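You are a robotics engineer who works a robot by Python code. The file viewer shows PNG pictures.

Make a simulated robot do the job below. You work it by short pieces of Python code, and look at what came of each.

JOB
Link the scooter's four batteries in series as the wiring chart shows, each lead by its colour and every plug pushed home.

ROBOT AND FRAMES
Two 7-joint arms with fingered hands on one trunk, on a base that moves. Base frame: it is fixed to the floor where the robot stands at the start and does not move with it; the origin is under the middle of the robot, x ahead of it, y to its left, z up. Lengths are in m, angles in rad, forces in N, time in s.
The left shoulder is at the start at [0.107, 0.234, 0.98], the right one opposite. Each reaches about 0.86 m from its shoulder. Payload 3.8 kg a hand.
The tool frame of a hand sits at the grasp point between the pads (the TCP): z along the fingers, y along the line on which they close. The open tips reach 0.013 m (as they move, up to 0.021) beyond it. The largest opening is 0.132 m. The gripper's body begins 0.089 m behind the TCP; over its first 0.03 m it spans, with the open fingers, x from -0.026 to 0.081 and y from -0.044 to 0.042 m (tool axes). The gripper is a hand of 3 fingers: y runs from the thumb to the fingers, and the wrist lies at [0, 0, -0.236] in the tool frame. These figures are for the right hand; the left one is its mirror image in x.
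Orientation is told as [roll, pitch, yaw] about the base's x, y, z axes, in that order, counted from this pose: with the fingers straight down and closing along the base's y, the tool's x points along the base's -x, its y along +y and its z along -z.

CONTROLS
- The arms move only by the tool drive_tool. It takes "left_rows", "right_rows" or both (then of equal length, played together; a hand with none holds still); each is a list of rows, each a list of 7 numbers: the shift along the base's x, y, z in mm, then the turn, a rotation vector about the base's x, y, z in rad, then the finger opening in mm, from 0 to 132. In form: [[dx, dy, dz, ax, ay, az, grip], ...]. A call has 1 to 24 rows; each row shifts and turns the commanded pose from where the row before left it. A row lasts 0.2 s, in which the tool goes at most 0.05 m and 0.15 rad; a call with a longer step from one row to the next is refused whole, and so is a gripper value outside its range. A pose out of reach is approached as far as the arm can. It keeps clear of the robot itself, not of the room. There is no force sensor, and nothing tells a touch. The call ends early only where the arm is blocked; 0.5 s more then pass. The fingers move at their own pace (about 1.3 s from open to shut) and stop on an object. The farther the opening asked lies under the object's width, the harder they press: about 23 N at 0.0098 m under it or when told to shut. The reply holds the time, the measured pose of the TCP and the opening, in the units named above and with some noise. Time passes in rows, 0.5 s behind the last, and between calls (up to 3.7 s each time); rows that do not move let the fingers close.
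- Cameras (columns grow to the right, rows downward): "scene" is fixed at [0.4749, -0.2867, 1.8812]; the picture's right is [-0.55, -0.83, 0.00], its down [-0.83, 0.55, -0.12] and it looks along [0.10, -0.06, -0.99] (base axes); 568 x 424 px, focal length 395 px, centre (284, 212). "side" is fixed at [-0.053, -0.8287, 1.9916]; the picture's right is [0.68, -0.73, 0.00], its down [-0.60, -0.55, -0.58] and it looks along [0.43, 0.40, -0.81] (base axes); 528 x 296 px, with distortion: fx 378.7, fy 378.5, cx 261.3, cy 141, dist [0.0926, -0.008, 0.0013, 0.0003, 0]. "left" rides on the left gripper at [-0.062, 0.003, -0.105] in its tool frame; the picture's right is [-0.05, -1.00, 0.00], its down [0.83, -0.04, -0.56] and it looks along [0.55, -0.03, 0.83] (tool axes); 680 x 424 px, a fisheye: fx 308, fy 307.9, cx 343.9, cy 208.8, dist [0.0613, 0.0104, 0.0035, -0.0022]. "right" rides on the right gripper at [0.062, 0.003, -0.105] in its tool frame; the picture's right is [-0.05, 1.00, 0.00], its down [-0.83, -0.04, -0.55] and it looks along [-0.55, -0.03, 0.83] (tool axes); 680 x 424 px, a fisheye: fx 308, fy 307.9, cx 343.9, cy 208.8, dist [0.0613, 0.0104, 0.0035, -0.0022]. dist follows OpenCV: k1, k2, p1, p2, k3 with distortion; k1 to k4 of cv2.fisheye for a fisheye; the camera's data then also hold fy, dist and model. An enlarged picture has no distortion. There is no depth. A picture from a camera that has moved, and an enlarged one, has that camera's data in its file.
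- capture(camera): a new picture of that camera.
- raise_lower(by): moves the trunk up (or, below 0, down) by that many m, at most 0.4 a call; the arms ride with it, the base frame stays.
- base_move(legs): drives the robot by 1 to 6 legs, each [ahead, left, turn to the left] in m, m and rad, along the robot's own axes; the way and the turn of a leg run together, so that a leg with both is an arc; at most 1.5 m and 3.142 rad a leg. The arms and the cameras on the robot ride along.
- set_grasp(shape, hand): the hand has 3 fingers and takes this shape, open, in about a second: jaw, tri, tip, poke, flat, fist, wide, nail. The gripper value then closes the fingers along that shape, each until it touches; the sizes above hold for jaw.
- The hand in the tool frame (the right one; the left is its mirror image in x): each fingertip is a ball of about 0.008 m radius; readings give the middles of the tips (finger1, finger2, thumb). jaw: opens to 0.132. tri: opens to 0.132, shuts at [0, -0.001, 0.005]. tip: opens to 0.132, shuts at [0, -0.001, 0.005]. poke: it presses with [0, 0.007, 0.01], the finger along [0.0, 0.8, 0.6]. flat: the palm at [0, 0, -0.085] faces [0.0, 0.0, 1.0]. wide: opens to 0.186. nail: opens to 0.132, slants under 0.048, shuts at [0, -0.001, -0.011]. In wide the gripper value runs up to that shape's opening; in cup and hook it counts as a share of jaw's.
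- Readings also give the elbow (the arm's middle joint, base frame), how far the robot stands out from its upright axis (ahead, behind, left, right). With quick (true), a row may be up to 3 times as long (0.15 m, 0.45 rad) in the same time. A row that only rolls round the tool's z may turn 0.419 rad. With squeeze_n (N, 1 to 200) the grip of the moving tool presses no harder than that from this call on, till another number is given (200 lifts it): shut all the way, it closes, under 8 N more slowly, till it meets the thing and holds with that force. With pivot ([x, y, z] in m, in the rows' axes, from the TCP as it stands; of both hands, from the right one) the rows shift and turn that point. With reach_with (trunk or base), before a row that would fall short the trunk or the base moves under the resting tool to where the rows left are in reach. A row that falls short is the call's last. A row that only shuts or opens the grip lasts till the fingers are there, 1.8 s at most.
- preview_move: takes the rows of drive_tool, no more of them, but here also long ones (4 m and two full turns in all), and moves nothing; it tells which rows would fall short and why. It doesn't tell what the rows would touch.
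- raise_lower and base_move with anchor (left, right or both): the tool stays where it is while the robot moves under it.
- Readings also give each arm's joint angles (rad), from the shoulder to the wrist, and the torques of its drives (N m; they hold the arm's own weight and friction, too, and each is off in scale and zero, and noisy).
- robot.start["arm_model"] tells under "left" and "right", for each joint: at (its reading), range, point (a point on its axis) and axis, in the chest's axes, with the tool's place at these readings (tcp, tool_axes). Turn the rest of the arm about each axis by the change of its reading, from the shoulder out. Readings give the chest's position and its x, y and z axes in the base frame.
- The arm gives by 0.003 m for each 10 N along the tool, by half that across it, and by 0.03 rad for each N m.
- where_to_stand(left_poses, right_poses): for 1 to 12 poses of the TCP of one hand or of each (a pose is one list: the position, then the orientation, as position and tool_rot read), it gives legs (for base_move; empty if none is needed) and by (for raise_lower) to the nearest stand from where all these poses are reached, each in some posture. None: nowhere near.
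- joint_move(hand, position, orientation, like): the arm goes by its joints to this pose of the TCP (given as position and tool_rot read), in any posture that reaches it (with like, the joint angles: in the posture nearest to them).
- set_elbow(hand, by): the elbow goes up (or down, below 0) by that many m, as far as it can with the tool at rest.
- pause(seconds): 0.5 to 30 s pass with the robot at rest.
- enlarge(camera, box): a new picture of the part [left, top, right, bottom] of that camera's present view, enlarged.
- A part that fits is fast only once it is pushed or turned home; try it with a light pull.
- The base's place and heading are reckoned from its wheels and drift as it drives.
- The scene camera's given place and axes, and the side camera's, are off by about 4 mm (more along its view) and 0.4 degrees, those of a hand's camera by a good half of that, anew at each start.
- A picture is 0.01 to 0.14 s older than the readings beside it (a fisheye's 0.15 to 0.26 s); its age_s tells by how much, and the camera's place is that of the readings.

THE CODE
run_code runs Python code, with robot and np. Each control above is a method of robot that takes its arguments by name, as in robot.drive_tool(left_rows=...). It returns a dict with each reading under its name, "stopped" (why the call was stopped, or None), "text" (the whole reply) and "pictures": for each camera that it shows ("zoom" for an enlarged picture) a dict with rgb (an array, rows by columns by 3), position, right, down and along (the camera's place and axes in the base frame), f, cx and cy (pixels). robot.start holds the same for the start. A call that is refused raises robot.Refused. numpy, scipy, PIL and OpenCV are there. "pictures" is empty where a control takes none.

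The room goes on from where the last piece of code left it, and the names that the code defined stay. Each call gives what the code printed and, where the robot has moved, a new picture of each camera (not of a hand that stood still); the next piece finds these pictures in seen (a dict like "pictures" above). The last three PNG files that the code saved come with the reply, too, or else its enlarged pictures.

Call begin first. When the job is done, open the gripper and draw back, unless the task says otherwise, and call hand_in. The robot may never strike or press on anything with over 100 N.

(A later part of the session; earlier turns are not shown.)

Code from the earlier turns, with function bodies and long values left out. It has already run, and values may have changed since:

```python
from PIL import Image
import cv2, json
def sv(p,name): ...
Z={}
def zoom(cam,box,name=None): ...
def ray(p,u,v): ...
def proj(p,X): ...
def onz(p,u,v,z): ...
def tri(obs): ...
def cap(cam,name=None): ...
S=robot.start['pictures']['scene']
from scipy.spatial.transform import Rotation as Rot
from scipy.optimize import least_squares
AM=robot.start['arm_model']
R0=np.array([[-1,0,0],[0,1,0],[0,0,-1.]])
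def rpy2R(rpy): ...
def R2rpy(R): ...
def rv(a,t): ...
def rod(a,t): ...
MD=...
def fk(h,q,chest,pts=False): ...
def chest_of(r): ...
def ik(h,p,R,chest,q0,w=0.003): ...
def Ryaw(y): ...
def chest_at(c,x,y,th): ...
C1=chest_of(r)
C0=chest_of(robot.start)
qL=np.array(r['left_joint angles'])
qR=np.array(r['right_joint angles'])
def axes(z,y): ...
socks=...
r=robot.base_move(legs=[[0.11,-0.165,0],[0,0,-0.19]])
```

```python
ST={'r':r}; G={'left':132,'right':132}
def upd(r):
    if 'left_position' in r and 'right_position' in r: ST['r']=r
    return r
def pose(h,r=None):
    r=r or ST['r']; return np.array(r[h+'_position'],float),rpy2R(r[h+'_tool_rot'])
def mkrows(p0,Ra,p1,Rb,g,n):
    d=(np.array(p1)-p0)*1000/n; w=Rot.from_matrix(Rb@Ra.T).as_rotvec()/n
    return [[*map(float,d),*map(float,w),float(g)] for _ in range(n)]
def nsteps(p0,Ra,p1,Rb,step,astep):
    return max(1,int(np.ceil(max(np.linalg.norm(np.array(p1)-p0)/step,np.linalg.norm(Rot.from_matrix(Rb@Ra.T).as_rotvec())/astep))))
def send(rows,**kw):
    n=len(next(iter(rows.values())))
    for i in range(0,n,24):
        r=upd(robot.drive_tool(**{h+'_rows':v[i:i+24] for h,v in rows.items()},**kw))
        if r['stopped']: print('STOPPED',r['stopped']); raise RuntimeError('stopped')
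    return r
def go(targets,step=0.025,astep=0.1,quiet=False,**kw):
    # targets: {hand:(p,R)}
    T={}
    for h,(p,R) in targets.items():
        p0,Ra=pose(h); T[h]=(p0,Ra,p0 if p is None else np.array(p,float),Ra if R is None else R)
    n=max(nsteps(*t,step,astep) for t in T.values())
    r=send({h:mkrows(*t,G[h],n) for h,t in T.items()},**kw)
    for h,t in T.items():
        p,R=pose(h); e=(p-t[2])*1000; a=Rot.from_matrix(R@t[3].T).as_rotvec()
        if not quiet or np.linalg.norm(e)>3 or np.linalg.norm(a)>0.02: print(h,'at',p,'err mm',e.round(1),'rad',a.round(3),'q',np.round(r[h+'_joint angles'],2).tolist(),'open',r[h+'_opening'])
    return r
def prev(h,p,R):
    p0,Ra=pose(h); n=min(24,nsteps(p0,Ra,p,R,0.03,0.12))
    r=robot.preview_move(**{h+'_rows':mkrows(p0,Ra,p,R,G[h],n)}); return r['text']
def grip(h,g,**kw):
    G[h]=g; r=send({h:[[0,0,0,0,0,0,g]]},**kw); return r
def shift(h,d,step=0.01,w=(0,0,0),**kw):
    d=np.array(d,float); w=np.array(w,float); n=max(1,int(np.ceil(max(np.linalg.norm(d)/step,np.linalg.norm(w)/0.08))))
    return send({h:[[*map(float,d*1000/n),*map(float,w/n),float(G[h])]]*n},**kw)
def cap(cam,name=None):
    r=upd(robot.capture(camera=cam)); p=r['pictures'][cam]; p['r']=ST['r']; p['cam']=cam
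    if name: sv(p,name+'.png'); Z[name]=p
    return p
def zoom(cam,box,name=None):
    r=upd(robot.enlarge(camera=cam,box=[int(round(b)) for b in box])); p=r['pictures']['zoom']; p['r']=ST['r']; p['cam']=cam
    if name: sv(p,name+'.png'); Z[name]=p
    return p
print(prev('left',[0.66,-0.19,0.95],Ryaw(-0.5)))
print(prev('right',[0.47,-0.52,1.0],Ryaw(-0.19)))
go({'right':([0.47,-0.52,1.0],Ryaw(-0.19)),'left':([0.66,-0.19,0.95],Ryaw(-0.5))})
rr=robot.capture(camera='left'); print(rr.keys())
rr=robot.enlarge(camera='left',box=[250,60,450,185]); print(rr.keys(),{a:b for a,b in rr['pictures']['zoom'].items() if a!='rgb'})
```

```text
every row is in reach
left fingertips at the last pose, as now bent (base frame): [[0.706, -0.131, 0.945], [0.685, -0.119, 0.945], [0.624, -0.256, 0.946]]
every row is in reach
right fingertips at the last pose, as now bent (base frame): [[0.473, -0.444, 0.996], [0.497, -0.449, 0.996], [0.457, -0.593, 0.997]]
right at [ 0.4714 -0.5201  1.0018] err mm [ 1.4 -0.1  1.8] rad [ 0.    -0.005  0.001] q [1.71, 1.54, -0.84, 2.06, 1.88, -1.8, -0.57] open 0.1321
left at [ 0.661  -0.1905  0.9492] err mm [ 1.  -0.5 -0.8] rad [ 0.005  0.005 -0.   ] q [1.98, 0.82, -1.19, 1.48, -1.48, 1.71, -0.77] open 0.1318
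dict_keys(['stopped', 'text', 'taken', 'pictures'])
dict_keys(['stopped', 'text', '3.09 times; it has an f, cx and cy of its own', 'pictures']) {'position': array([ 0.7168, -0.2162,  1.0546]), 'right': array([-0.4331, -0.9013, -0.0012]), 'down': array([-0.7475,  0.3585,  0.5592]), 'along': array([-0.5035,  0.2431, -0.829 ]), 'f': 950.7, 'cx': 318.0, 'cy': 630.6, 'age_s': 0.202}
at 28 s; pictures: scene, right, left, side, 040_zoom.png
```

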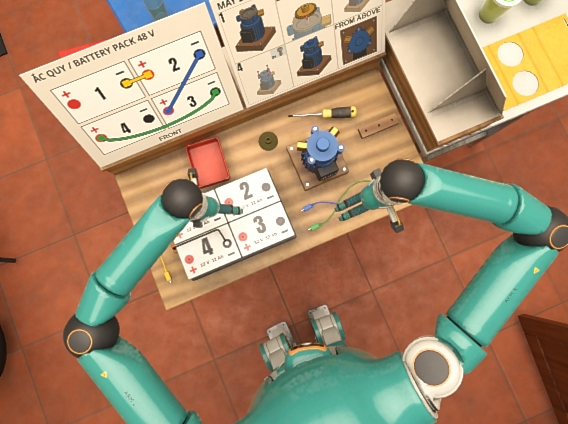

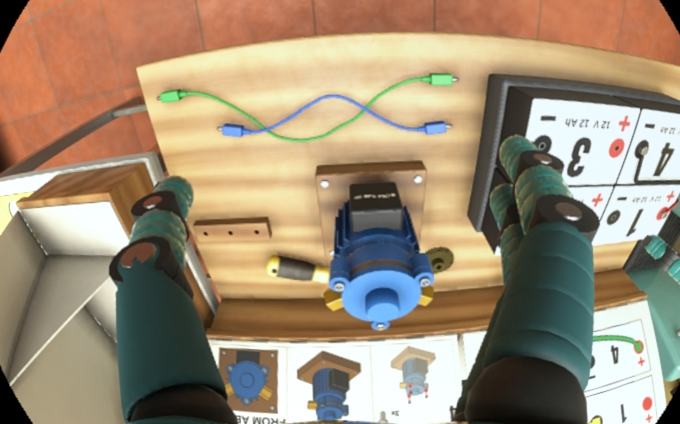

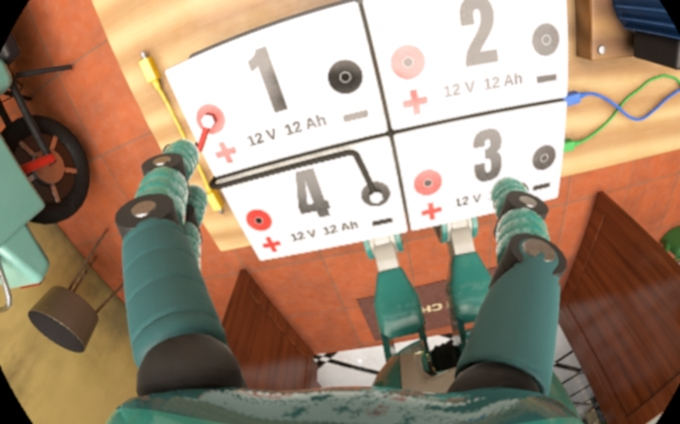

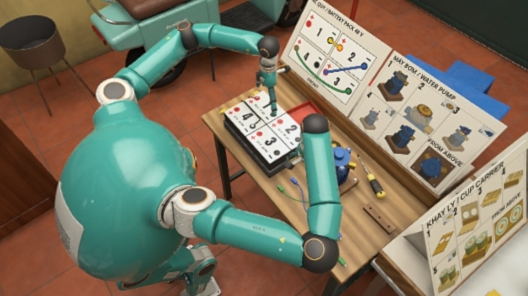

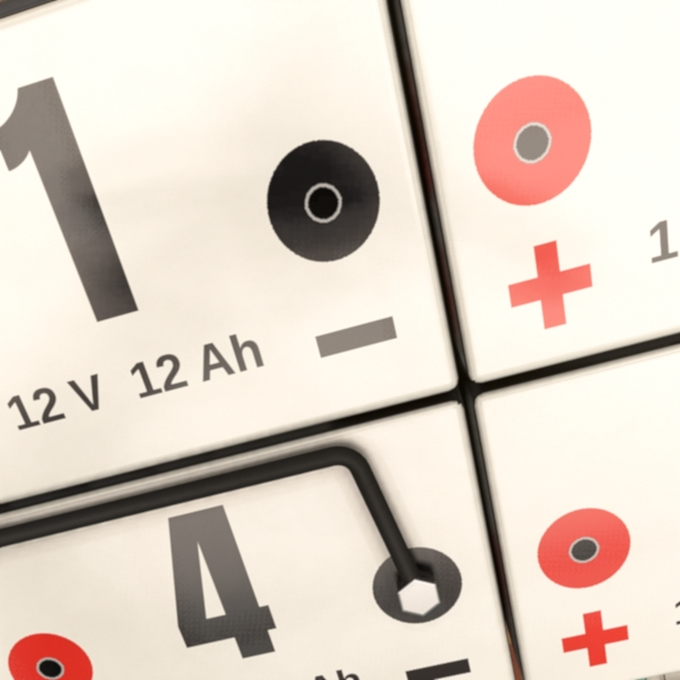

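```python
def projN(p,X):
    d=np.asarray(X,float)-p['position']; x,y,z=d@p['right'],d@p['down'],d@p['along']
    if p.get('model')=='fisheye':
        r_=np.hypot(x,y); t=np.arctan2(r_,z); k=p['dist']
        td=t*(1+k[0]*t**2+k[1]*t**4+k[2]*t**6+k[3]*t**8)/np.maximum(r_,1e-9)
        return np.stack([p['cx']+p['f']*td*x,p['cy']+p['fy']*td*y],-1)
    return np.stack([p['cx']+p['f']*x/z,p['cy']+p['f']*y/z],-1)
def rect(p,X,half=0.025,res=0.0001,e1=(0,-1,0),e2=(-1,0,0)):
    n=int(round(half/res)); a=np.arange(-n,n+1)*res
    W=np.array(X)[None,None]+a[None,:,None]*np.array(e1)+a[:,None,None]*np.array(e2)
    uv=projN(p,W).astype('float32')
    return cv2.remap(np.asarray(p['rgb']).astype('uint8'),uv[...,0],uv[...,1],cv2.INTER_LINEAR),W
def disc(p,X):
    im,W=rect(p,X,0.028,0.0002); g=im[...,1:].astype('float32').mean(2); n=g.shape[0]//2
    # coarse: dark disc with bright ring
    yy,xx=np.mgrid[-80:81,-80:81]; rr_=np.hypot(xx,yy)*0.2
    k=((rr_>13.2)&(rr_<15.5))/((rr_>13.2)&(rr_<15.5)).sum()-((rr_>8)&(rr_<11.8))/((rr_>8)&(rr_<11.8)).sum()
    sc=cv2.matchTemplate(g,k.astype('float32'),cv2.TM_CCOEFF_NORMED); iy,ix=np.unravel_index(sc.argmax(),sc.shape); c=np.array([ix+80.,iy+80.])
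    from scipy.ndimage import map_coordinates,gaussian_filter1d
    th=np.linspace(0,2*np.pi,90,endpoint=False); rs=np.arange(50,76,0.25); P=[]
    for t in th:
        pr=map_coordinates(g,[c[1]+rs*np.sin(t),c[0]+rs*np.cos(t)],order=1); dd=gaussian_filter1d(pr,5,order=1); j=dd.argmax()
        P.append(c+rs[j]*np.array([np.cos(t),np.sin(t)]))
    P=np.array(P); s=least_squares(lambda v:np.hypot(*(P-v[:2]).T)-v[2],[*c,62],loss='soft_l1',f_scale=0.5)
    res=np.std(np.hypot(*(P-s.x[:2]).T)-s.x[2])*0.2
    Xc=np.array(X)+(s.x[0]-n)*0.0002*np.array([0,-1,0])+(s.x[1]-n)*0.0002*np.array([-1,0,0])
    return Xc,s.x[2]*0.2,res,float(sc.max())
def zoomat(cam,X,half=57,name=None,base=None):
    base=base or cap(cam); u,v=proj(base,X); H,Wd=base['rgb'].shape[:2]
    if not(0<u<Wd and 0<v<H): return None
    hv=half*H/Wd if cam in('scene','side') else half
    u=np.clip(u,half,Wd-half); v=np.clip(v,hv,H-hv)
    return zoom(cam,[u-half,v-hv,u+half,v+hv],name)
SK={k:np.array([*v,0.814]) for k,v in socks.items()}
OBS=[]
def collect(h):
    b=cap(h); out=[]
    for k,X in SK.items():
        u,v=proj(b,X)
        if not(30<u<650 and 25<v<380): continue
        z=zoomat(h,X,base=b)
        Xc,rad,res,sc=disc(z,X)
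        if sc>0.5 and res<0.3 and 11.5<rad<13.5:
            OBS.append(dict(h=h,k=k,p={a:c for a,c in z.items() if a!='rgb'},uv=projN(z,Xc),X=Xc,pose=pose(h),base={a:c for a,c in b.items() if a!='rgb'})); out.append((k,((Xc-X)*1000).round(1)[:2].tolist(),round(rad,2),round(res,2)))
    print(h,out)
collect('left')
for p,rpy in [([0.62,-0.24,0.90],[0,0,-0.9]),([0.66,-0.27,0.88],[0,0,-0.2]),([0.68,-0.17,0.88],[0,0,-1.4]),([0.60,-0.15,0.93],[0.3,-0.3,-0.7]),([0.64,-0.15,0.89],[0,0,0.4])]:
    go({'left':(p,rpy2R(rpy))}); robot.pause(seconds=0.5); collect('left')
sv(cap('left'),'a.png')
```

```text
left []
left at [ 0.6195 -0.2404  0.9011] err mm [-0.5 -0.4  1.1] rad [-0.005 -0.    -0.002] q [1.93, 0.7, -1.22, 1.55, -1.54, 1.64, -1.01] open 0.1318
left [('1-', [-8.6, 9.6], np.float64(13.5), np.float64(0.03)), ('2+', [-9.1, 5.6], np.float64(13.48), np.float64(0.03))]
left at [ 0.6588 -0.2695  0.8789] err mm [-1.2  0.5 -1.1] rad [-0.003 -0.008  0.001] q [1.94, 0.57, -1.25, 1.29, -1.58, 1.61, -0.45] open 0.1318
left []
left at [ 0.6796 -0.1689  0.8812] err mm [-0.4  1.1  1.2] rad [ 0.003  0.002 -0.001] q [1.86, 0.84, -1.22, 1.47, -1.56, 1.61, -1.74] open 0.1318
left []
left at [ 0.6021 -0.1514  0.9306] err mm [ 2.1 -1.4  0.6] rad [ 0.005 -0.     0.002] q [1.94, 0.97, -1.23, 2.15, -1.84, 1.71, -0.45] open 0.1318
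left [('3+', [-10.0, -3.7], np.float64(13.26), np.float64(0.03)), ('3-', [-11.2, -11.7], np.float64(13.26), np.float64(0.03)), ('4+', [-8.2, 7.9], np.float64(13.23), np.float64(0.03))]
left at [ 0.6403 -0.1492  0.8912] err mm [0.3 0.8 1.2] rad [ 0.    -0.001 -0.001] q [1.8, 0.93, -1.14, 1.7, -1.57, 1.66, 0.18] open 0.1318
left []
at 41 s; pictures: scene, left, side, a.png
```

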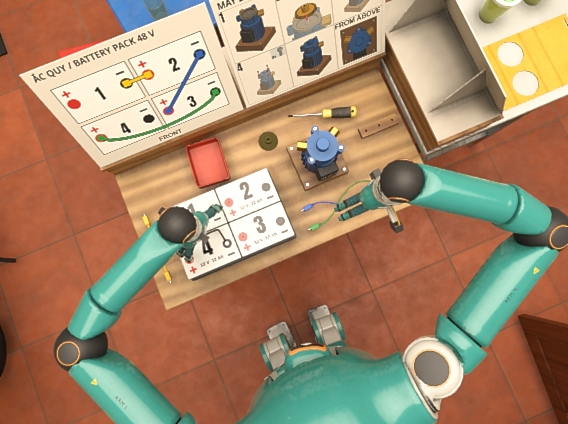

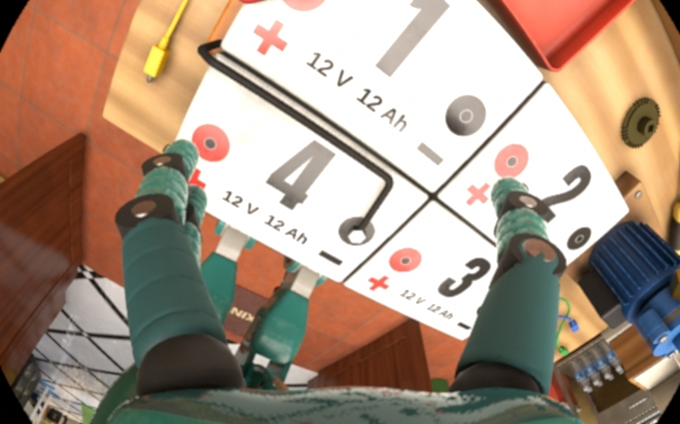

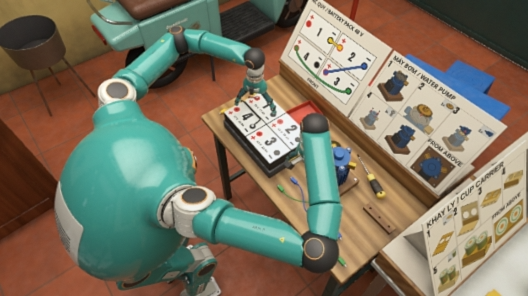

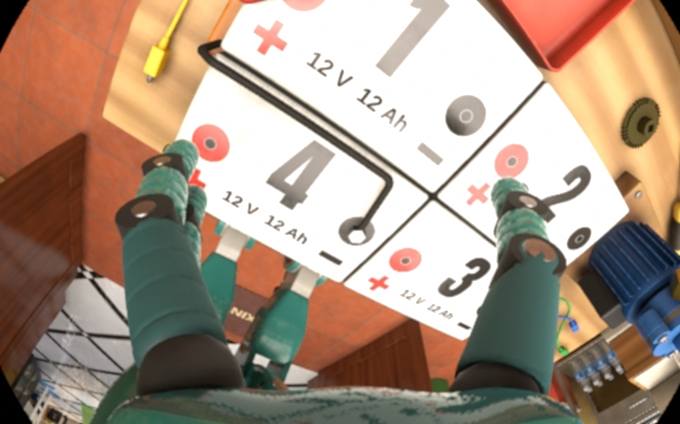

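```python
for k in SK: SK[k][2]=0.83; SK[k][0]-=0.004
def collect(h):
    b=cap(h); out=[]
    for k,X in SK.items():
        u,v=proj(b,X)
        if not(30<u<650 and 25<v<380): continue
        z=zoomat(h,X,base=b)
        Xc,rad,res,sc=disc(z,X)
        if sc>0.5 and res<0.2 and 11<rad<14.5:
            OBS.append(dict(h=h,k=k,p={a:c for a,c in z.items() if a!='rgb'},uv=projN(z,Xc),X=Xc,pose=pose(h),base={a:c for a,c in b.items() if a!='rgb'})); out.append((k,((Xc-X)*1000).round(1)[:2].tolist(),round(float(rad),2),round(float(res),2)))
    print(h,out)
collect('left')
for p,rpy in [([0.66,-0.19,0.95],[0,0,-0.5]),([0.66,-0.27,0.89],[0,0,-0.2]),([0.68,-0.17,0.89],[0,0,-1.4]),([0.60,-0.27,0.89],[0,0,-0.7]),([0.60,-0.15,0.90],[0.5,-0.5,-0.7]),([0.58,-0.2,0.93],[0,-0.6,-0.5])]:
    go({'left':(p,rpy2R(rpy))},quiet=True); robot.pause(seconds=0.5); collect('left')
go({'left':([0.6,0.05,1.0],Ryaw(-0.5))},quiet=True)
sv(cap('left'),'a.png')
```

```text
left [('1-', [-5.7, -6.0], 12.39, 0.03), ('2-', [-5.0, -6.9], 12.34, 0.03), ('3+', [-5.8, -6.0], 12.38, 0.03)]
left [('1-', [-7.8, -0.7], 12.25, 0.03), ('2+', [-7.5, -0.3], 12.28, 0.03), ('2-', [-6.7, -0.3], 12.32, 0.03), ('3+', [-7.0, -0.6], 12.28, 0.03), ('3-', [-6.9, 0.0], 12.27, 0.03), ('4+', [-6.8, -1.1], 12.2, 0.03)]
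left [('1-', [-8.8, -1.4], 12.44, 0.03), ('2+', [-8.7, -1.7], 12.48, 0.03), ('2-', [-7.9, -3.1], 12.5, 0.03), ('3+', [-9.8, -1.8], 12.47, 0.03), ('3-', [-9.9, -2.9], 12.49, 0.03)]
left [('1-', [-7.5, 2.1], 12.45, 0.03), ('3+', [-8.1, 1.7], 12.46, 0.03), ('4+', [-8.1, 3.9], 12.44, 0.03)]
left [('1-', [-8.3, 0.2], 12.3, 0.03), ('2+', [-8.0, 0.5], 12.27, 0.03), ('3+', [-7.8, 0.4], 12.35, 0.03), ('3-', [-7.5, 0.7], 12.34, 0.03)]
left [('1-', [-1.1, -1.7], 12.35, 0.03), ('4+', [-0.7, -1.0], 12.33, 0.03)]
left [('1-', [-2.4, -3.7], 12.24, 0.03), ('2+', [-2.1, -3.2], 12.24, 0.03), ('2-', [-1.2, -2.7], 12.24, 0.03), ('3+', [-1.3, -3.4], 12.27, 0.03), ('3-', [-1.1, -2.5], 12.27, 0.03)]
at 59 s; pictures: scene, left, side, a.png
```

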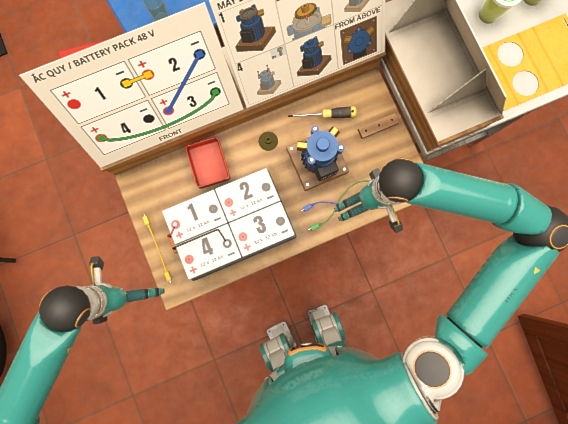

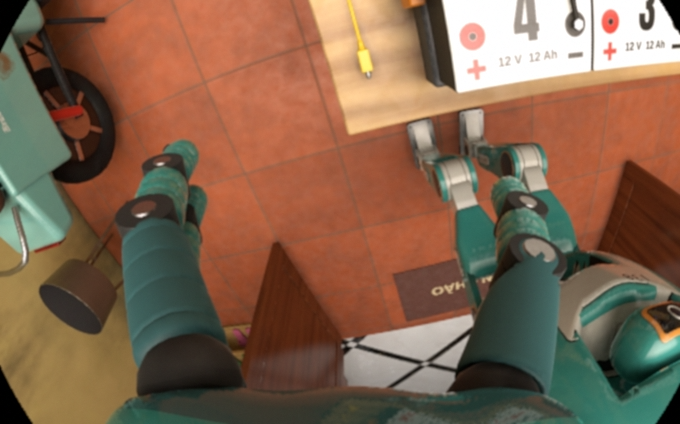

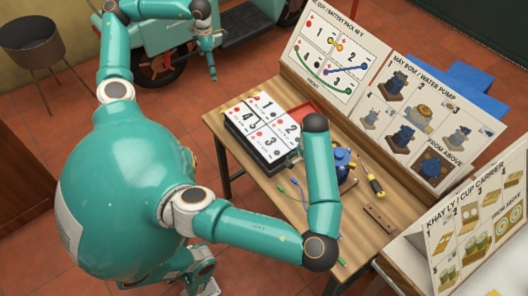

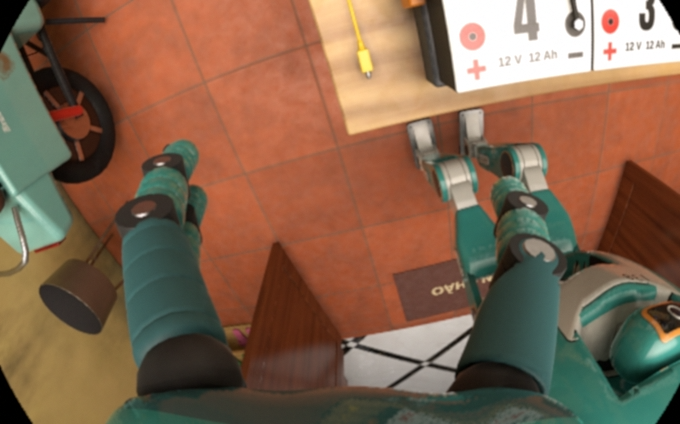

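```python
go({'right':([0.56,-0.33,1.0],Ryaw(0.0))},quiet=True)
for p,rpy in [([0.62,-0.27,0.95],[0,0,0.0]),([0.66,-0.27,0.89],[0,0,0.5]),([0.62,-0.25,0.89],[0,0,1.3]),([0.60,-0.27,0.89],[0,0,-0.5]),([0.60,-0.2,0.90],[0.5,-0.3,0.3]),([0.6,-0.25,0.93],[0,-0.6,0.5]),([0.68,-0.25,0.9],[0,0,0.2])]:
    go({'right':(p,rpy2R(rpy))},quiet=True); robot.pause(seconds=0.5); collect('right')
sv(cap('right'),'a.png')
```

```text
right [('1-', [-0.3, 2.1], 12.75, 0.03), ('2+', [-0.1, 0.8], 12.75, 0.03), ('2-', [0.7, -3.0], 12.69, 0.03), ('3+', [-3.3, 0.5], 12.74, 0.03), ('3-', [-3.1, -2.8], 12.76, 0.03), ('4+', [-3.3, 6.4], 12.72, 0.03)]
right [('1-', [-0.9, 5.2], 12.99, 0.03), ('2+', [-1.2, 3.1], 13.0, 0.04), ('2-', [-1.5, -2.8], 12.99, 0.04), ('3+', [-6.3, 4.1], 13.05, 0.03), ('4+', [-4.7, 13.2], 13.0, 0.04)]
right [('1-', [2.1, 5.1], 12.89, 0.04), ('2+', [2.0, 3.3], 12.93, 0.03), ('3+', [-2.5, 4.1], 12.94, 0.03), ('4+', [-1.1, 11.0], 12.81, 0.05)]
right [('2+', [3.4, 1.3], 12.95, 0.03), ('2-', [3.2, -4.1], 12.93, 0.03), ('3+', [-1.4, 1.9], 12.99, 0.03), ('3-', [-2.1, -3.2], 12.96, 0.03)]
right [('1-', [6.6, 3.8], 12.99, 0.03), ('3+', [1.2, 2.1], 13.03, 0.04), ('4+', [2.5, 11.4], 13.02, 0.03)]
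right [('1-', [6.5, 4.7], 12.86, 0.04), ('2+', [6.7, 2.9], 12.92, 0.04), ('2-', [6.9, -2.8], 12.94, 0.04), ('3+', [2.0, 3.6], 12.94, 0.03)]
right at [ 0.6782 -0.2505  0.8975] err mm [-1.8 -0.5 -2.5] rad [-0.001  0.003 -0.006] q [1.98, 0.48, -1.23, 1.12, 1.56, -1.64, -0.9] open 0.1321
right [('1-', [-0.9, 2.3], 12.93, 0.04), ('2+', [-1.1, 0.4], 12.93, 0.04), ('2-', [-1.4, -4.7], 12.9, 0.04), ('4+', [-4.2, 9.5], 12.95, 0.04)]
at 79 s; pictures: scene, right, side, a.png
```

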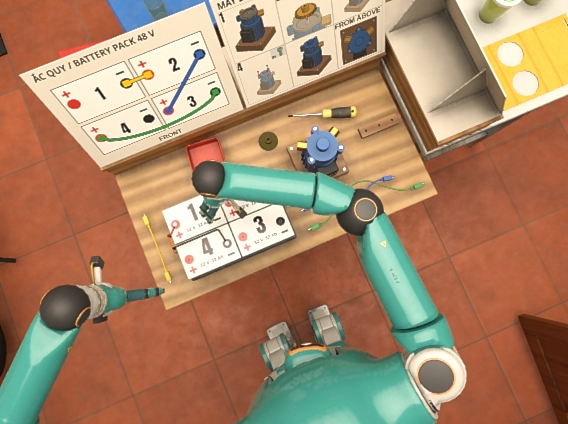

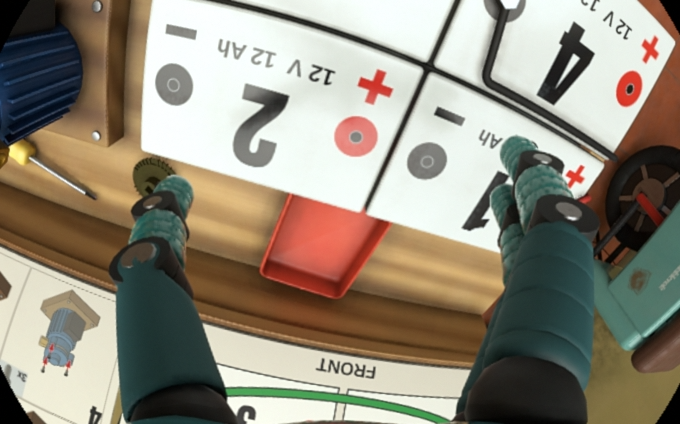

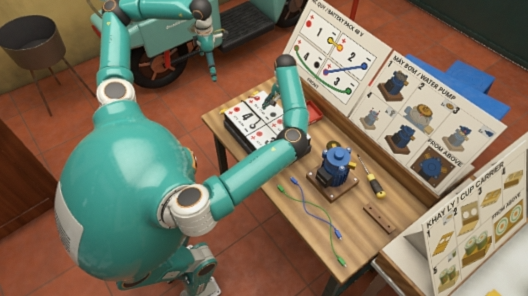

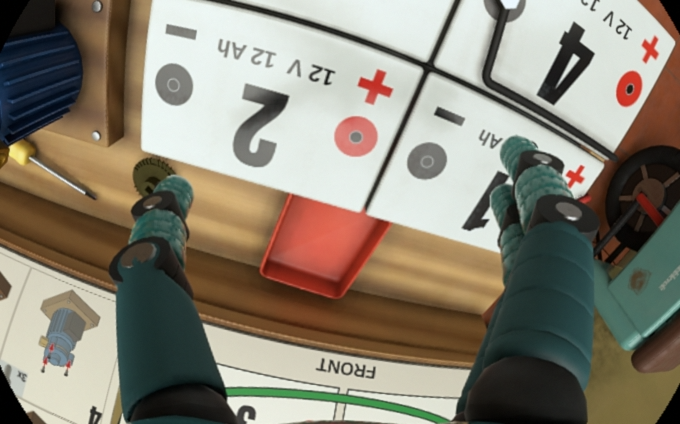

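```python
keys=list(SK)
def corr(p,c):
    Rc=np.c_[p['right'],p['down'],p['along']]; q=dict(p)
    q['position']=np.array(p['position'])+Rc@c[:3]; R2=Rc@Rot.from_rotvec(c[3:6]).as_matrix()
    q['right'],q['down'],q['along']=R2.T; return q
def resid(x):
    out=[]
    for o in OBS:
        c=x[:6] if o['h']=='left' else x[6:12]; i=keys.index(o['k'])
        X=np.array([x[12+2*i],x[13+2*i],x[24]]); q=corr(o['p'],c); oo,d=ray(q,*o['uv']); v=X-oo
        e=v-d*(v@d); out+=[e@q['right']*1000,e@q['down']*1000]
    return np.r_[out,x[[0,1,2,6,7,8]]/0.005*0.4,x[[3,4,5,9,10,11]]/0.005*0.4]
x0=np.r_[np.zeros(12),np.array([SK[k][:2] for k in keys]).ravel(),0.83]
s=least_squares(resid,x0,x_scale=0.001); x=s.x
print('left',x[:3]*1000,x[3:6]); print('right',x[6:9]*1000,x[9:12]); print('z',x[24]); print({k:x[12+2*i:14+2*i] for i,k in enumerate(keys)})
e=resid(x)[:-12].reshape(-1,2); print('rms',e.std(),abs(e).max())
cov=np.linalg.inv(s.jac.T@s.jac)*e.std()**2; print(np.sqrt(np.diag(cov))*1000)
for o,ee in zip(OBS,e): print(o['h'][0],o['k'],ee.round(2),end='; ')
# check of the camera place in the tool frame, as given
for o in OBS[::6]:
    p,R=o['pose']; print(o['h'],R.T@(o['p']['position']-p),R.T@o['p']['along'],np.array(o['p']['position'])-o['base']['position'])
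```

```text
left [-4.1088  1.0403 -6.6287] [0.0003 0.0052 0.0038]
right [0.1279 0.5581 1.6399] [-0.0028  0.0006  0.0045]
z 0.839916120790566
{'1-': array([ 0.6852, -0.1996]), '2+': array([ 0.6768, -0.2436]), '2-': array([ 0.6564, -0.3495]), '3+': array([ 0.5786, -0.225 ]), '3-': array([ 0.5583, -0.3312]), '4+': array([ 0.6074, -0.0748])}
rms 0.5187690289331875 1.3200622841489418
[0.5776 0.5732 0.4694 2.4945 2.5588 1.6085 0.5585 0.5418 0.4187 2.4747
 2.5854 1.6808 0.2452 0.2405 0.2569 0.2431 0.3185 0.3554 0.2316 0.2465
 0.3322 0.3545 0.3138 0.4112 0.3164]
l 1- [0.66 0.47]; l 2+ [0.89 0.46]; l 3+ [-0.57 -0.66]; l 3- [-0.93 -0.46]; l 4+ [-0.52 -0.94]; l 1- [ 0.48 -0.11]; l 2- [-0.21 -0.6 ]; l 3+ [0.46 0.01]; l 1- [ 1.04 -0.06]; l 2+ [1.05 0.09]; l 2- [0.58 0.44]; l 3+ [0.95 0.23]; l 3- [0.61 0.1 ]; l 4+ [0.09 0.92]; l 1- [-0.29 -0.45]; l 2+ [-0.44 -0.48]; l 2- [-0.91 -0.29]; l 3+ [-0.7  -0.65]; l 3- [-0.8  -0.89]; l 1- [0.26 0.13]; l 3+ [-0.43  0.22]; l 4+ [-0.48 -0.32]; l 1- [-1.32  0.27]; l 2+ [-1.11  0.1 ]; l 3+ [-0.71  0.51]; l 3- [0.1  0.17]; l 1- [-0.41  0.34]; l 4+ [-0.21  0.09]; l 1- [0.06 0.09]; l 2+ [0.15 0.09]; l 2- [0.39 0.29]; l 3+ [0.65 0.51]; l 3- [0.66 0.31]; r 1- [0.12 0.26]; r 2+ [0.44 0.17]; r 2- [ 0.4 -0.3]; r 3+ [0.86 0.33]; r 3- [ 0.55 -0.42]; r 4+ [0.07 1.02]; r 1- [-0.73  0.46]; r 2+ [-0.56  0.76]; r 2- [-0.54  0.97]; r 3+ [-0.78  0.39]; r 4+ [-0.93 -0.03]; r 1- [ 0.34 -0.05]; r 2+ [ 0.25 -0.14]; r 3+ [ 0.74 -0.62]; r 4+ [ 0.95 -0.12]; r 2+ [-0.37  0.12]; r 2- [-0.5  0.2]; r 3+ [-0.47  0.14]; r 3- [-0.77  0.42]; r 1- [-0.07 -0.09]; r 3+ [ 0.08 -0.7 ]; r 4+ [ 0.12 -0.66]; r 1- [-0.22 -0.1 ]; r 2+ [-0.13 -0.08]; r 2- [-0.18 -0.12]; r 3+ [-0.   -0.21]; r 1- [ 0.3 -0.4]; r 2+ [ 0.39 -0.24]; r 2- [-0.11 -0.21]; r 4+ [-0.23 -0.73]; left [-0.0614  0.0038 -0.1051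] [ 0.5551 -0.0305  0.8313] [0. 0. 0.]
left [-0.0613  0.0034 -0.1035] [ 0.5551 -0.0268  0.8314] [0. 0. 0.]
left [-0.0616  0.0037 -0.1043] [ 0.5531 -0.0292  0.8326] [0. 0. 0.]
left [-0.0615  0.0024 -0.1056] [ 0.555  -0.0284  0.8314] [0. 0. 0.]
left [-0.062   0.0012 -0.103 ] [ 0.5522 -0.0263  0.8333] [0. 0. 0.]
left [-0.0634  0.0027 -0.1043] [ 0.5544 -0.0272  0.8318] [0. 0. 0.]
right [ 0.0626  0.0023 -0.1048] [-0.556  -0.0245  0.8308] [0. 0. 0.]
right [ 0.0638  0.0049 -0.105 ] [-0.5541 -0.0305  0.8319] [0. 0. 0.]
right [ 0.0629  0.0044 -0.1043] [-0.5533 -0.0276  0.8325] [0. 0. 0.]
right [ 0.0626  0.0038 -0.105 ] [-0.5548 -0.0274  0.8315] [0. 0. 0.]
right [ 0.0626  0.0026 -0.1063] [-0.555  -0.028   0.8314] [0. 0. 0.]
at 79 s; pictures: none, as the robot has not moved
```

```python
CC={'left':x[:6].copy(),'right':x[6:12].copy()}
for i,k in enumerate(keys): SK[k]=np.array([x[12+2*i],x[13+2*i],x[24]])
A={'left':[],'right':[]}
for i in range(12):
    upd(robot.pause(seconds=0.5))
    for h in A:
        b=cap(h); p,R=pose(h)
        A[h].append(np.r_[p,ST['r'][h+'_tool_rot'],R.T@(b['position']-p),(R.T@np.c_[b['right'],b['down'],b['along']]).ravel()])
for h in A:
    a=np.array(A[h]); print(h,a.mean(0),'\n',a.std(0)*1000)
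print(ST['r']['text'])
```

```text
left [ 0.6003  0.0509  1.003  -0.004   0.005  -0.503  -0.0618  0.0045 -0.1041
 -0.0538  0.8315  0.5528 -0.9986 -0.0454 -0.0289  0.0011 -0.5535  0.8328] 
 [0.0276 0.0276 0.     0.     0.     0.     0.018  0.0428 0.0002 0.0481
 0.0403 0.     0.0273 0.0643 0.     0.0492 0.0472 0.    ]
right [ 0.6781 -0.2508  0.8977 -0.003   0.003   0.195   0.0625  0.0025 -0.1061
 -0.0519 -0.8302 -0.5549  0.9987 -0.0449 -0.0263 -0.0031 -0.5556  0.8315] 
 [0.     0.0276 0.     0.     0.     0.     0.0001 0.0001 0.0493 0.0366
 0.0333 0.0271 0.0072 0.0324 0.0054 0.0001 0.0276 0.0001]
clock: 85.5
left_position: [0.6003, 0.0509, 1.003]
left_tool_rot: [-0.004, 0.005, -0.503]
left_opening: 0.1318
left_shape: jaw
left_fingertips: [[-0.0127, 0.0738, 0.0047], [0.0122, 0.0731, 0.0049], [-0.0003, -0.0751, 0.004]]
left_joint angles: [1.918, 1.592, -1.138, 1.972, -1.241, 1.716, -1.012]
left_joint torques: [11.51, 4.24, 7.79, -2.41, 0.12, 0.0, -0.24]
left_elbow: [0.4347, 0.2928, 1.1846]
right_position: [0.6781, -0.2508, 0.8977]
right_tool_rot: [-0.003, 0.003, 0.195]
right_opening: 0.1321
right_shape: jaw
right_fingertips: [[0.0117, 0.0743, 0.0051], [-0.0116, 0.0739, 0.0051], [0.0007, -0.0747, 0.0046]]
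right_joint angles: [1.984, 0.485, -1.23, 1.119, 1.562, -1.642, -0.895]
right_joint torques: [22.49, 5.98, 6.21, 0.4, 0.01, -0.04, 0.09]
right_elbow: [0.4655, -0.4569, 1.1128]
trunk travel left (down, up): [-0.395, 0.086]
robot x, y, heading: [0.1106, -0.1579, -0.189]
stands out: [0.625, 0.28, 0.58, 0.309]
chest position: [0.1436, -0.1685, 1.0959]
chest axes: [[0.8946, -0.1721, -0.4124], [0.189, 0.982, 0.0], [0.405, -0.0779, 0.911]]
at 85 s; pictures: scene, side
```

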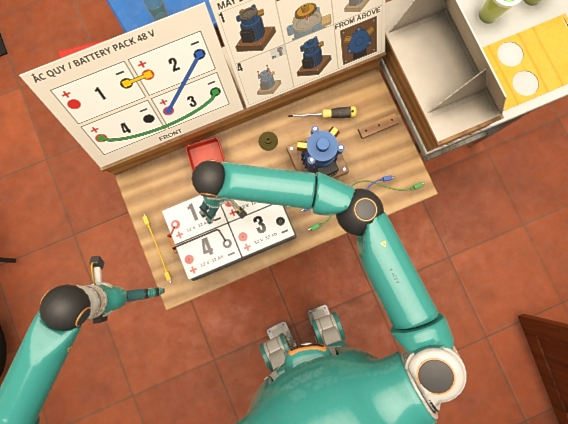

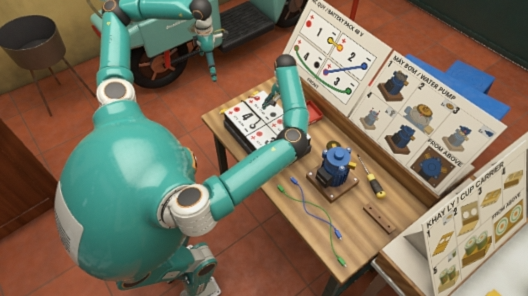

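```python
Mx=np.diag([-1,1,1.]); L_=[]; seen_=set()
for o in OBS:
    key=tuple(o['p']['position'])
    if key in seen_: continue
    seen_.add(key); p,R=o['pose']; al=R.T@o['p']['along']; dn=R.T@o['p']['down']; t=R.T@(o['p']['position']-p)
    if o['h']=='left': al,dn,t=Mx@al,Mx@dn,Mx@t
    L_.append(np.r_[t,al,dn])
L_=np.array(L_); print(L_.mean(0),L_.std(0))
MT={}
for h in ['left','right']:
    M=Mx if h=='left' else np.eye(3); al=M@L_.mean(0)[3:6]; dn=M@L_.mean(0)[6:9]; al/=np.linalg.norm(al); dn-=al*(al@dn); dn/=np.linalg.norm(dn)
    MT[h]=(M@L_.mean(0)[:3],np.c_[np.cross(dn,al),dn,al])
def fuse(h,p,tp,w=0.5):
    # tool pose from the tool reading and the camera reading
    Rc=np.c_[p['right'],p['down'],p['along']]; U,_,V=np.linalg.svd(Rc); Rc=U@V
    Rt=Rc@MT[h][1].T; Rf=Rot.from_rotvec(w*Rot.from_matrix(tp[1]@Rt.T).as_rotvec()).as_matrix()@Rt
    pt=np.array(p['position'])-Rf@MT[h][0]
    return (1-w)*pt+w*tp[0],Rf
def withpose(h,p,tp):
    q=dict(p); q['position']=tp[0]+tp[1]@MT[h][0]; q['right'],q['down'],q['along']=(tp[1]@MT[h][1]).T; return q
OB0=[dict(o) for o in OBS]
for w in [0,0.3,0.5,0.7,1.0]:
    OBS=[dict(o,p=withpose(o['h'],o['p'],fuse(o['h'],o['p'],o['pose'],w))) for o in OB0]
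    s=least_squares(resid,x0,x_scale=0.001); e=resid(s.x)[:-12]; print(w,e.std().round(3),s.x[:3]*1000,s.x[3:6],s.x[6:9]*1000,s.x[9:12],s.x[24].round(4))
OBS=OB0
```

```text
[ 0.0623  0.0031 -0.105  -0.5546 -0.0285  0.8317 -0.8306 -0.0428 -0.5553] [0.001  0.0011 0.0009 0.0012 0.0019 0.0008 0.0008 0.0028 0.0012]
0 0.518 [-4.1043  1.0359 -6.6289] [0.0003 0.0051 0.0038] [0.1328 0.5511 1.643 ] [-0.0029  0.0005  0.0045] 0.8399
0.3 0.387 [-3.5245  1.1578 -6.5666] [0.0021 0.0036 0.0043] [0.4888 0.3937 1.4221] [-0.0034 -0.0018  0.0035] 0.8397
0.5 0.367 [-3.1481  1.2309 -6.5051] [0.0033 0.0026 0.0045] [0.7614 0.3092 1.2982] [-0.0037 -0.0035  0.0027] 0.8396
0.7 0.411 [-2.7802  1.2967 -6.4274] [0.0044 0.0016 0.0046] [1.0626 0.2406 1.1934] [-0.0039 -0.0052  0.0018] 0.8395
1.0 0.556 [-2.2448  1.3802 -6.2801] [0.0061 0.0001 0.0045] [1.5683 0.1674 1.0723] [-0.0041 -0.0079  0.0002] 0.8393
at 85 s; pictures: none, as the robot has not moved
```

```python
OBS=[dict(o,p=withpose(o['h'],o['p'],fuse(o['h'],o['p'],o['pose'],0.5))) for o in OB0]
s=least_squares(resid,x0,x_scale=0.001); x=s.x
CC={'left':x[:6].copy(),'right':x[6:12].copy()}
for i,k in enumerate(keys): SK[k]=np.array([x[12+2*i],x[13+2*i],x[24]])
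print(SK)
def fpose(h):
    b=cap(h); return fuse(h,b,pose(h))
def calp(h,p,tp): 
    q=corr(withpose(h,p,tp),CC[h]); q['tp']=tp; return q
def look(h,name=None):
    b=cap(h); q=calp(h,b,fuse(h,b,pose(h)))
    if name: sv(q,name+'.png'); Z[name]=q
    return q
def zl(h,X,half=57,name=None):
    b=look(h); u,v=proj(b,X); u=np.clip(u,half,680-half); v=np.clip(v,half,424-half)
    z=zoom(h,[u-half,v-half,u+half,v+half]); q=calp(h,z,b['tp'])
    if name: sv(q,name+'.png'); Z[name]=q
    return q
def go(targets,step=0.025,astep=0.1,quiet=True,**kw):
    T={}
    for h,(p,R) in targets.items():
        p0,Ra=fpose(h); T[h]=(p0,Ra,p0 if p is None else np.array(p,float),Ra if R is None else R)
    n=max(nsteps(*t,step,astep) for t in T.values())
    r=send({h:mkrows(*t,G[h],n) for h,t in T.items()},**kw)
    for h,t in T.items():
        p,R=fpose(h); e=(p-t[2])*1000; a=Rot.from_matrix(R@t[3].T).as_rotvec()
        if not quiet or np.linalg.norm(e)>3 or np.linalg.norm(a)>0.02: print(h,'at',p,'err mm',e.round(1),'rad',a.round(3),'q',np.round(r[h+'_joint angles'],2).tolist(),'open',r[h+'_opening'])
    return r
go({'right':([0.62,-0.27,1.0],None)})
go({'right':([0.48,-0.36,1.0],Ryaw(0.3))})
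G['left']=50
go({'left':([0.74,0.02,0.92],Ryaw(-0.25))})
robot.pause(seconds=0.5)
zl('left',[0.785,-0.012,0.746],name='y1')
go({'left':([0.785,0.0,0.82],Ryaw(-0.25))},quiet=False)
robot.pause(seconds=0.5)
zl('left',[0.785,-0.012,0.746],name='y2')
```

```text
{'1-': array([ 0.6856, -0.2   ,  0.8396]), '2+': array([ 0.6771, -0.2441,  0.8396]), '2-': array([ 0.6566, -0.3503,  0.8396]), '3+': array([ 0.5789, -0.2254,  0.8396]), '3-': array([ 0.5581, -0.3316,  0.8396]), '4+': array([ 0.6078, -0.0755,  0.8396])}
left at [0.785  0.0002 0.8194] err mm [-0.   0.2 -0.6] rad [0.003 0.    0.001] q [1.71, 1.0, -1.28, 1.11, -1.56, 1.46, -1.14] open 0.0497
at 93 s; pictures: scene, right, left, side, y1.png, y2.png
```

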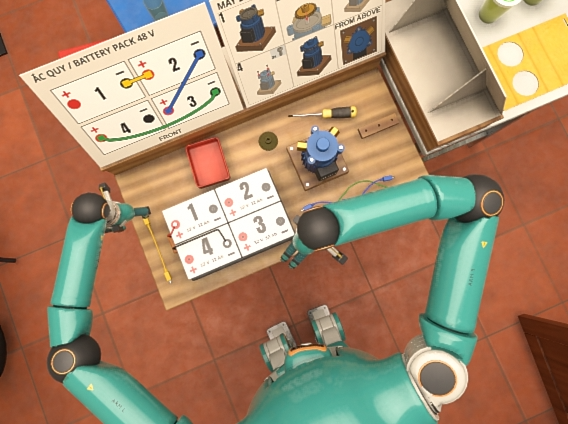

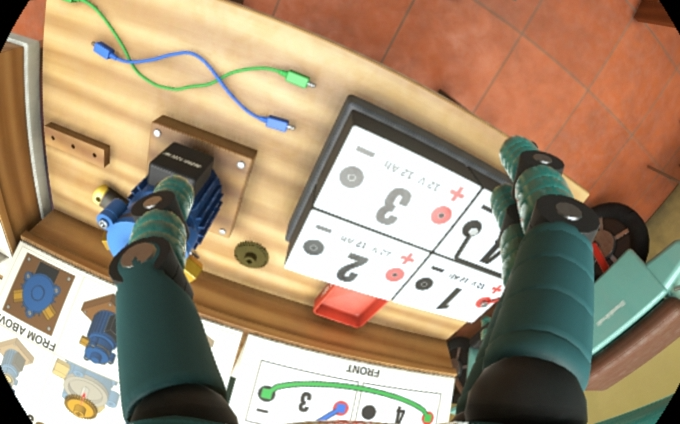

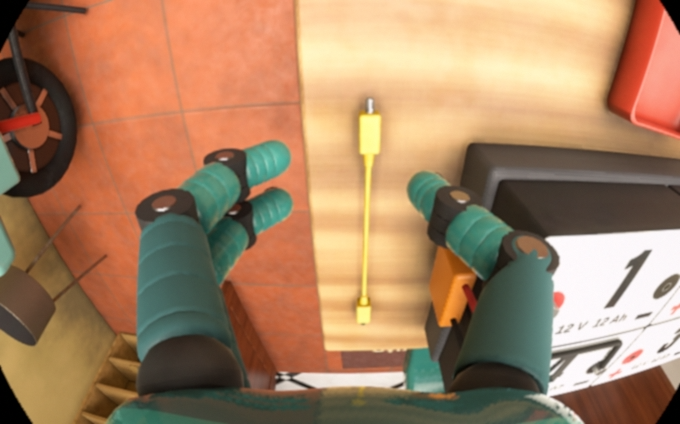

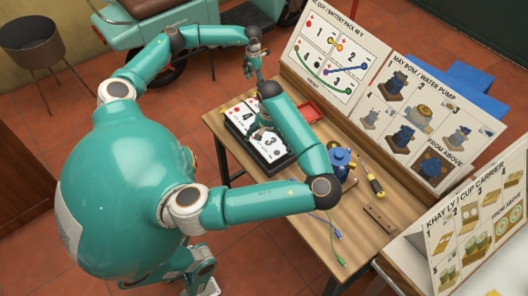

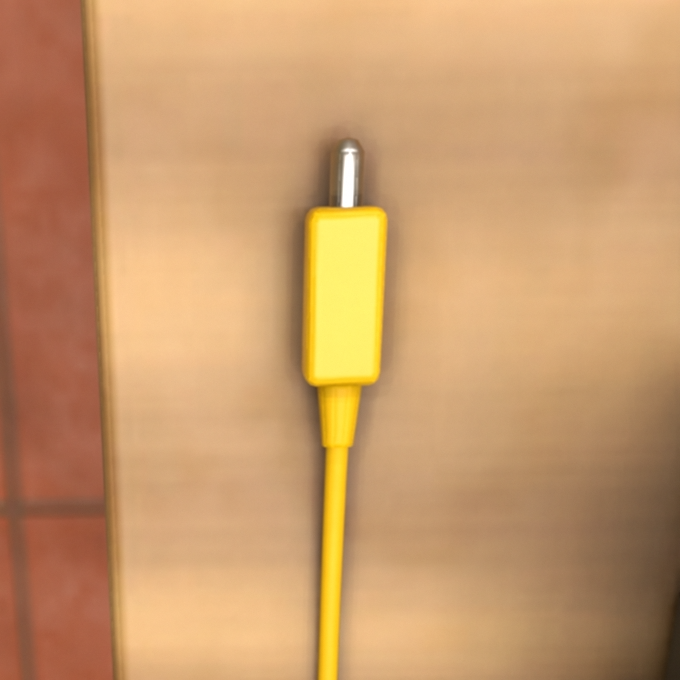

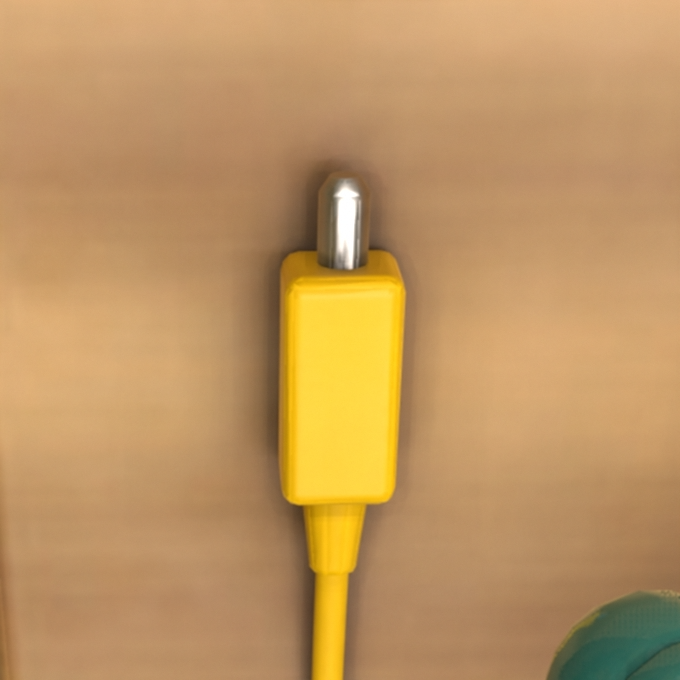

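```python
go({'left':([0.78,0.07,0.84],Ryaw(-0.25))})
go({'left':([0.78,0.07,0.80],Ryaw(1.3))},quiet=False)
robot.pause(seconds=0.5)
zl('left',[0.785,-0.012,0.746],name='y3')
```

```text
left at [0.7809 0.0681 0.7981] err mm [ 0.9 -1.9 -1.9] rad [-0.001 -0.002  0.001] q [1.66, 1.14, -1.32, 1.16, -1.51, 1.39, 0.31] open 0.0497
at 98 s; pictures: scene, left, side, y3.png
```

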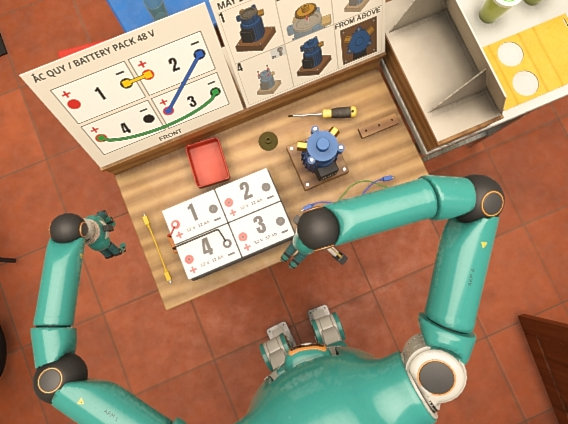

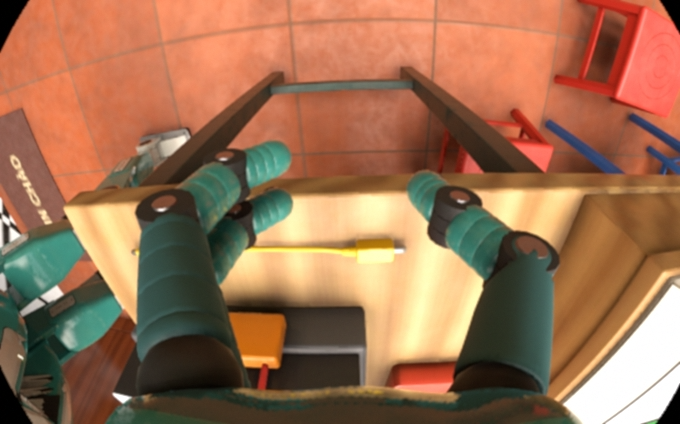

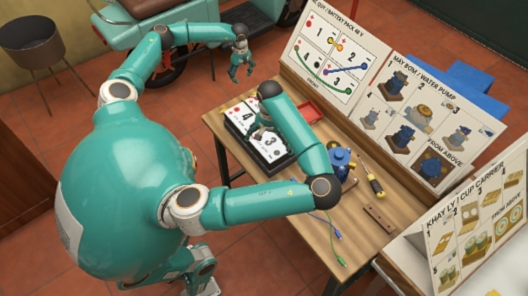

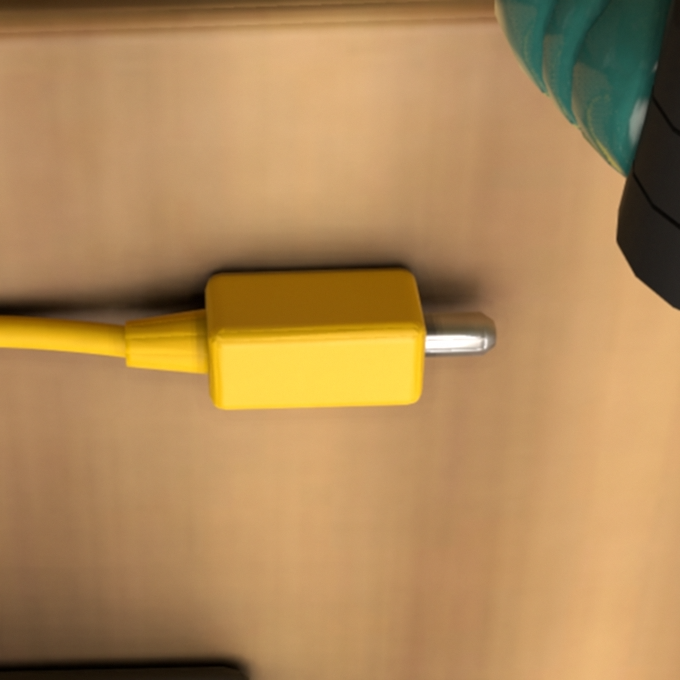

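```python
a,ea=tri([(Z['y1'],347,154),(Z['y2'],344,197),(Z['y3'],474,335)])
b,eb=tri([(Z['y1'],337,446),(Z['y2'],332,571),(Z['y3'],127,344)])
print(a,ea,b,eb,np.linalg.norm(a-b),np.arctan2(*(a-b)[[1,0]]))
def sdbox(P,hs,r):
    q=np.abs(P)-(hs-r); return np.linalg.norm(np.maximum(q,0),axis=-1)+np.minimum(q.max(-1),0)-r
def raysd(p,uv,c,R,hs,r=0.0015):
    # least distance of each pixel's ray to the rounded box (0 on the outline)
    out=[]
    for u,v in uv:
        o,d=ray(p,u,v); t0=(c-o)@d; ts=t0+np.linspace(-0.02,0.02,161)
        out.append(sdbox((o+ts[:,None]*d-c)@R,hs,r).min())
    return np.array(out)
E={'y1':[(305,230),(303,365),(387,230),(382,365),(325,207),(370,207),(313,385),(368,384)],
   'y2':[(280,280),(280,470),(406,300),(397,480),(300,251),(380,250),(297,504),(378,503)],
   'y3':[(230,271),(395,267),(230,409),(400,405),(205,295),(209,390),(423,385),(419,290)]}
def f(v):
    R=rv([0,0,1],v[3]); out=[]
    for i,k in enumerate(E):
        q=dict(Z[k]); q['position']=q['position']+v[7+3*i:10+3*i]
        out+=list(raysd(q,E[k],v[:3],R,v[4:7]/2)*1e4)
    return np.r_[out,v[7:]/0.0005]
s=least_squares(f,np.r_[(a+b)/2,-0.25,0.028,0.013,0.013,np.zeros(9)],x_scale=0.001,diff_step=None); print(s.x,f(s.x))
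c=s.x[:3]; d=np.array([np.cos(s.x[3]),np.sin(s.x[3]),0]); print((a-c)@d,(b-c)@d, 22/Z['y3']['f']*((a-Z['y3']['position'])@Z['y3']['along']))
```

```text
[ 0.8027 -0.0167  0.7467] [0.001001199262594293, 0.0007288689703970016, 0.0005714980120965429] [ 0.7604 -0.0086  0.7469] [0.000963296634306997, 0.0007844289544820484, 0.0002724685263200168] 0.04306051239828633 -0.18845332088952865
[ 0.783  -0.013   0.7462 -0.1827  0.0258  0.013   0.0125 -0.0004  0.001
  0.0002  0.0001 -0.0006  0.0001  0.0002 -0.0004 -0.0003] [ 0.3061 -0.9644 -1.3207  0.9373  0.2936 -1.074  -0.4898 -0.5204  0.6706
 -0.0306  0.1339  0.2699 -0.0486 -0.621  -0.5686 -0.0475  1.0504 -1.0716
 -0.9803  1.0519  0.8944  0.6657  0.4209  1.0478 -0.7437  1.9799  0.4356
  0.2469 -1.2587  0.2211  0.4968 -0.7211 -0.6567]
0.019966578979366736 -0.023092873287051483 0.002696097488755677
at 98 s; pictures: none, as the robot has not moved
```

```python
HS=np.array([0.013,0.0065,0.0065]); TZ=0.7397
def drawplug(p,c,R,im=None,col=(255,0,255)):
    im=np.ascontiguousarray(np.asarray(p['rgb']).astype('uint8')).copy() if im is None else im
    V=np.array([[i,j,k] for i in(-1,1) for j in(-1,1) for k in(-1,1)])*HS
    P=projN(p,c+V@R.T)
    for i in range(8):
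        for j in range(i):
            if bin(i^j).count('1')==1: cv2.line(im,tuple(np.round(P[i]).astype(int).tolist()),tuple(np.round(P[j]).astype(int).tolist()),col,1,cv2.LINE_AA)
    for t in (0.020,-0.023):
        X=c+R[:,0]*t; q=projN(p,X); rad=0.0026*p['f']/((X-p['position'])@p['along']); cv2.circle(im,tuple(np.round(q).astype(int).tolist()),int(rad),col,1,cv2.LINE_AA)
    return im
def drawtips(p,h,im=None,tp=None):
    im=np.ascontiguousarray(np.asarray(p['rgb']).astype('uint8')).copy() if im is None else im
    tp=tp or fpose(h)
    for t in ST['r'][h+'_fingertips']:
        X=tp[0]+tp[1]@np.array(t); q=projN(p,X); rad=0.008*p['f']/((X-p['position'])@p['along']); cv2.circle(im,tuple(np.round(q).astype(int).tolist()),int(rad),(255,255,255),1,cv2.LINE_AA)
    return im
def svi(im,name): Image.fromarray(im).save(name+'.png')
Pc=s.x[:3].copy(); Pyaw=-0.185
G['left']=32
go({'left':([0.78,0.05,0.84],Ryaw(Pyaw))})
go({'left':([Pc[0],Pc[1],0.80],Ryaw(Pyaw))})
go({'left':([Pc[0],Pc[1],0.772],Ryaw(Pyaw))},step=0.008,quiet=False)
robot.pause(seconds=0.5)
z=zl('left',Pc+[0,0,0.008],half=80,name='y4')
svi(drawtips(z,'left',drawplug(z,Pc,rv([0,0,1],Pyaw))),'o')
```

```text
left at [ 0.783  -0.0138  0.7722] err mm [-0.  -0.8  0.2] rad [-0.    -0.001 -0.006] q [1.68, 0.96, -1.33, 1.09, -1.57, 1.38, -1.06] open 0.0332
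at 105 s; pictures: scene, left, side, y4.png, o.png
```

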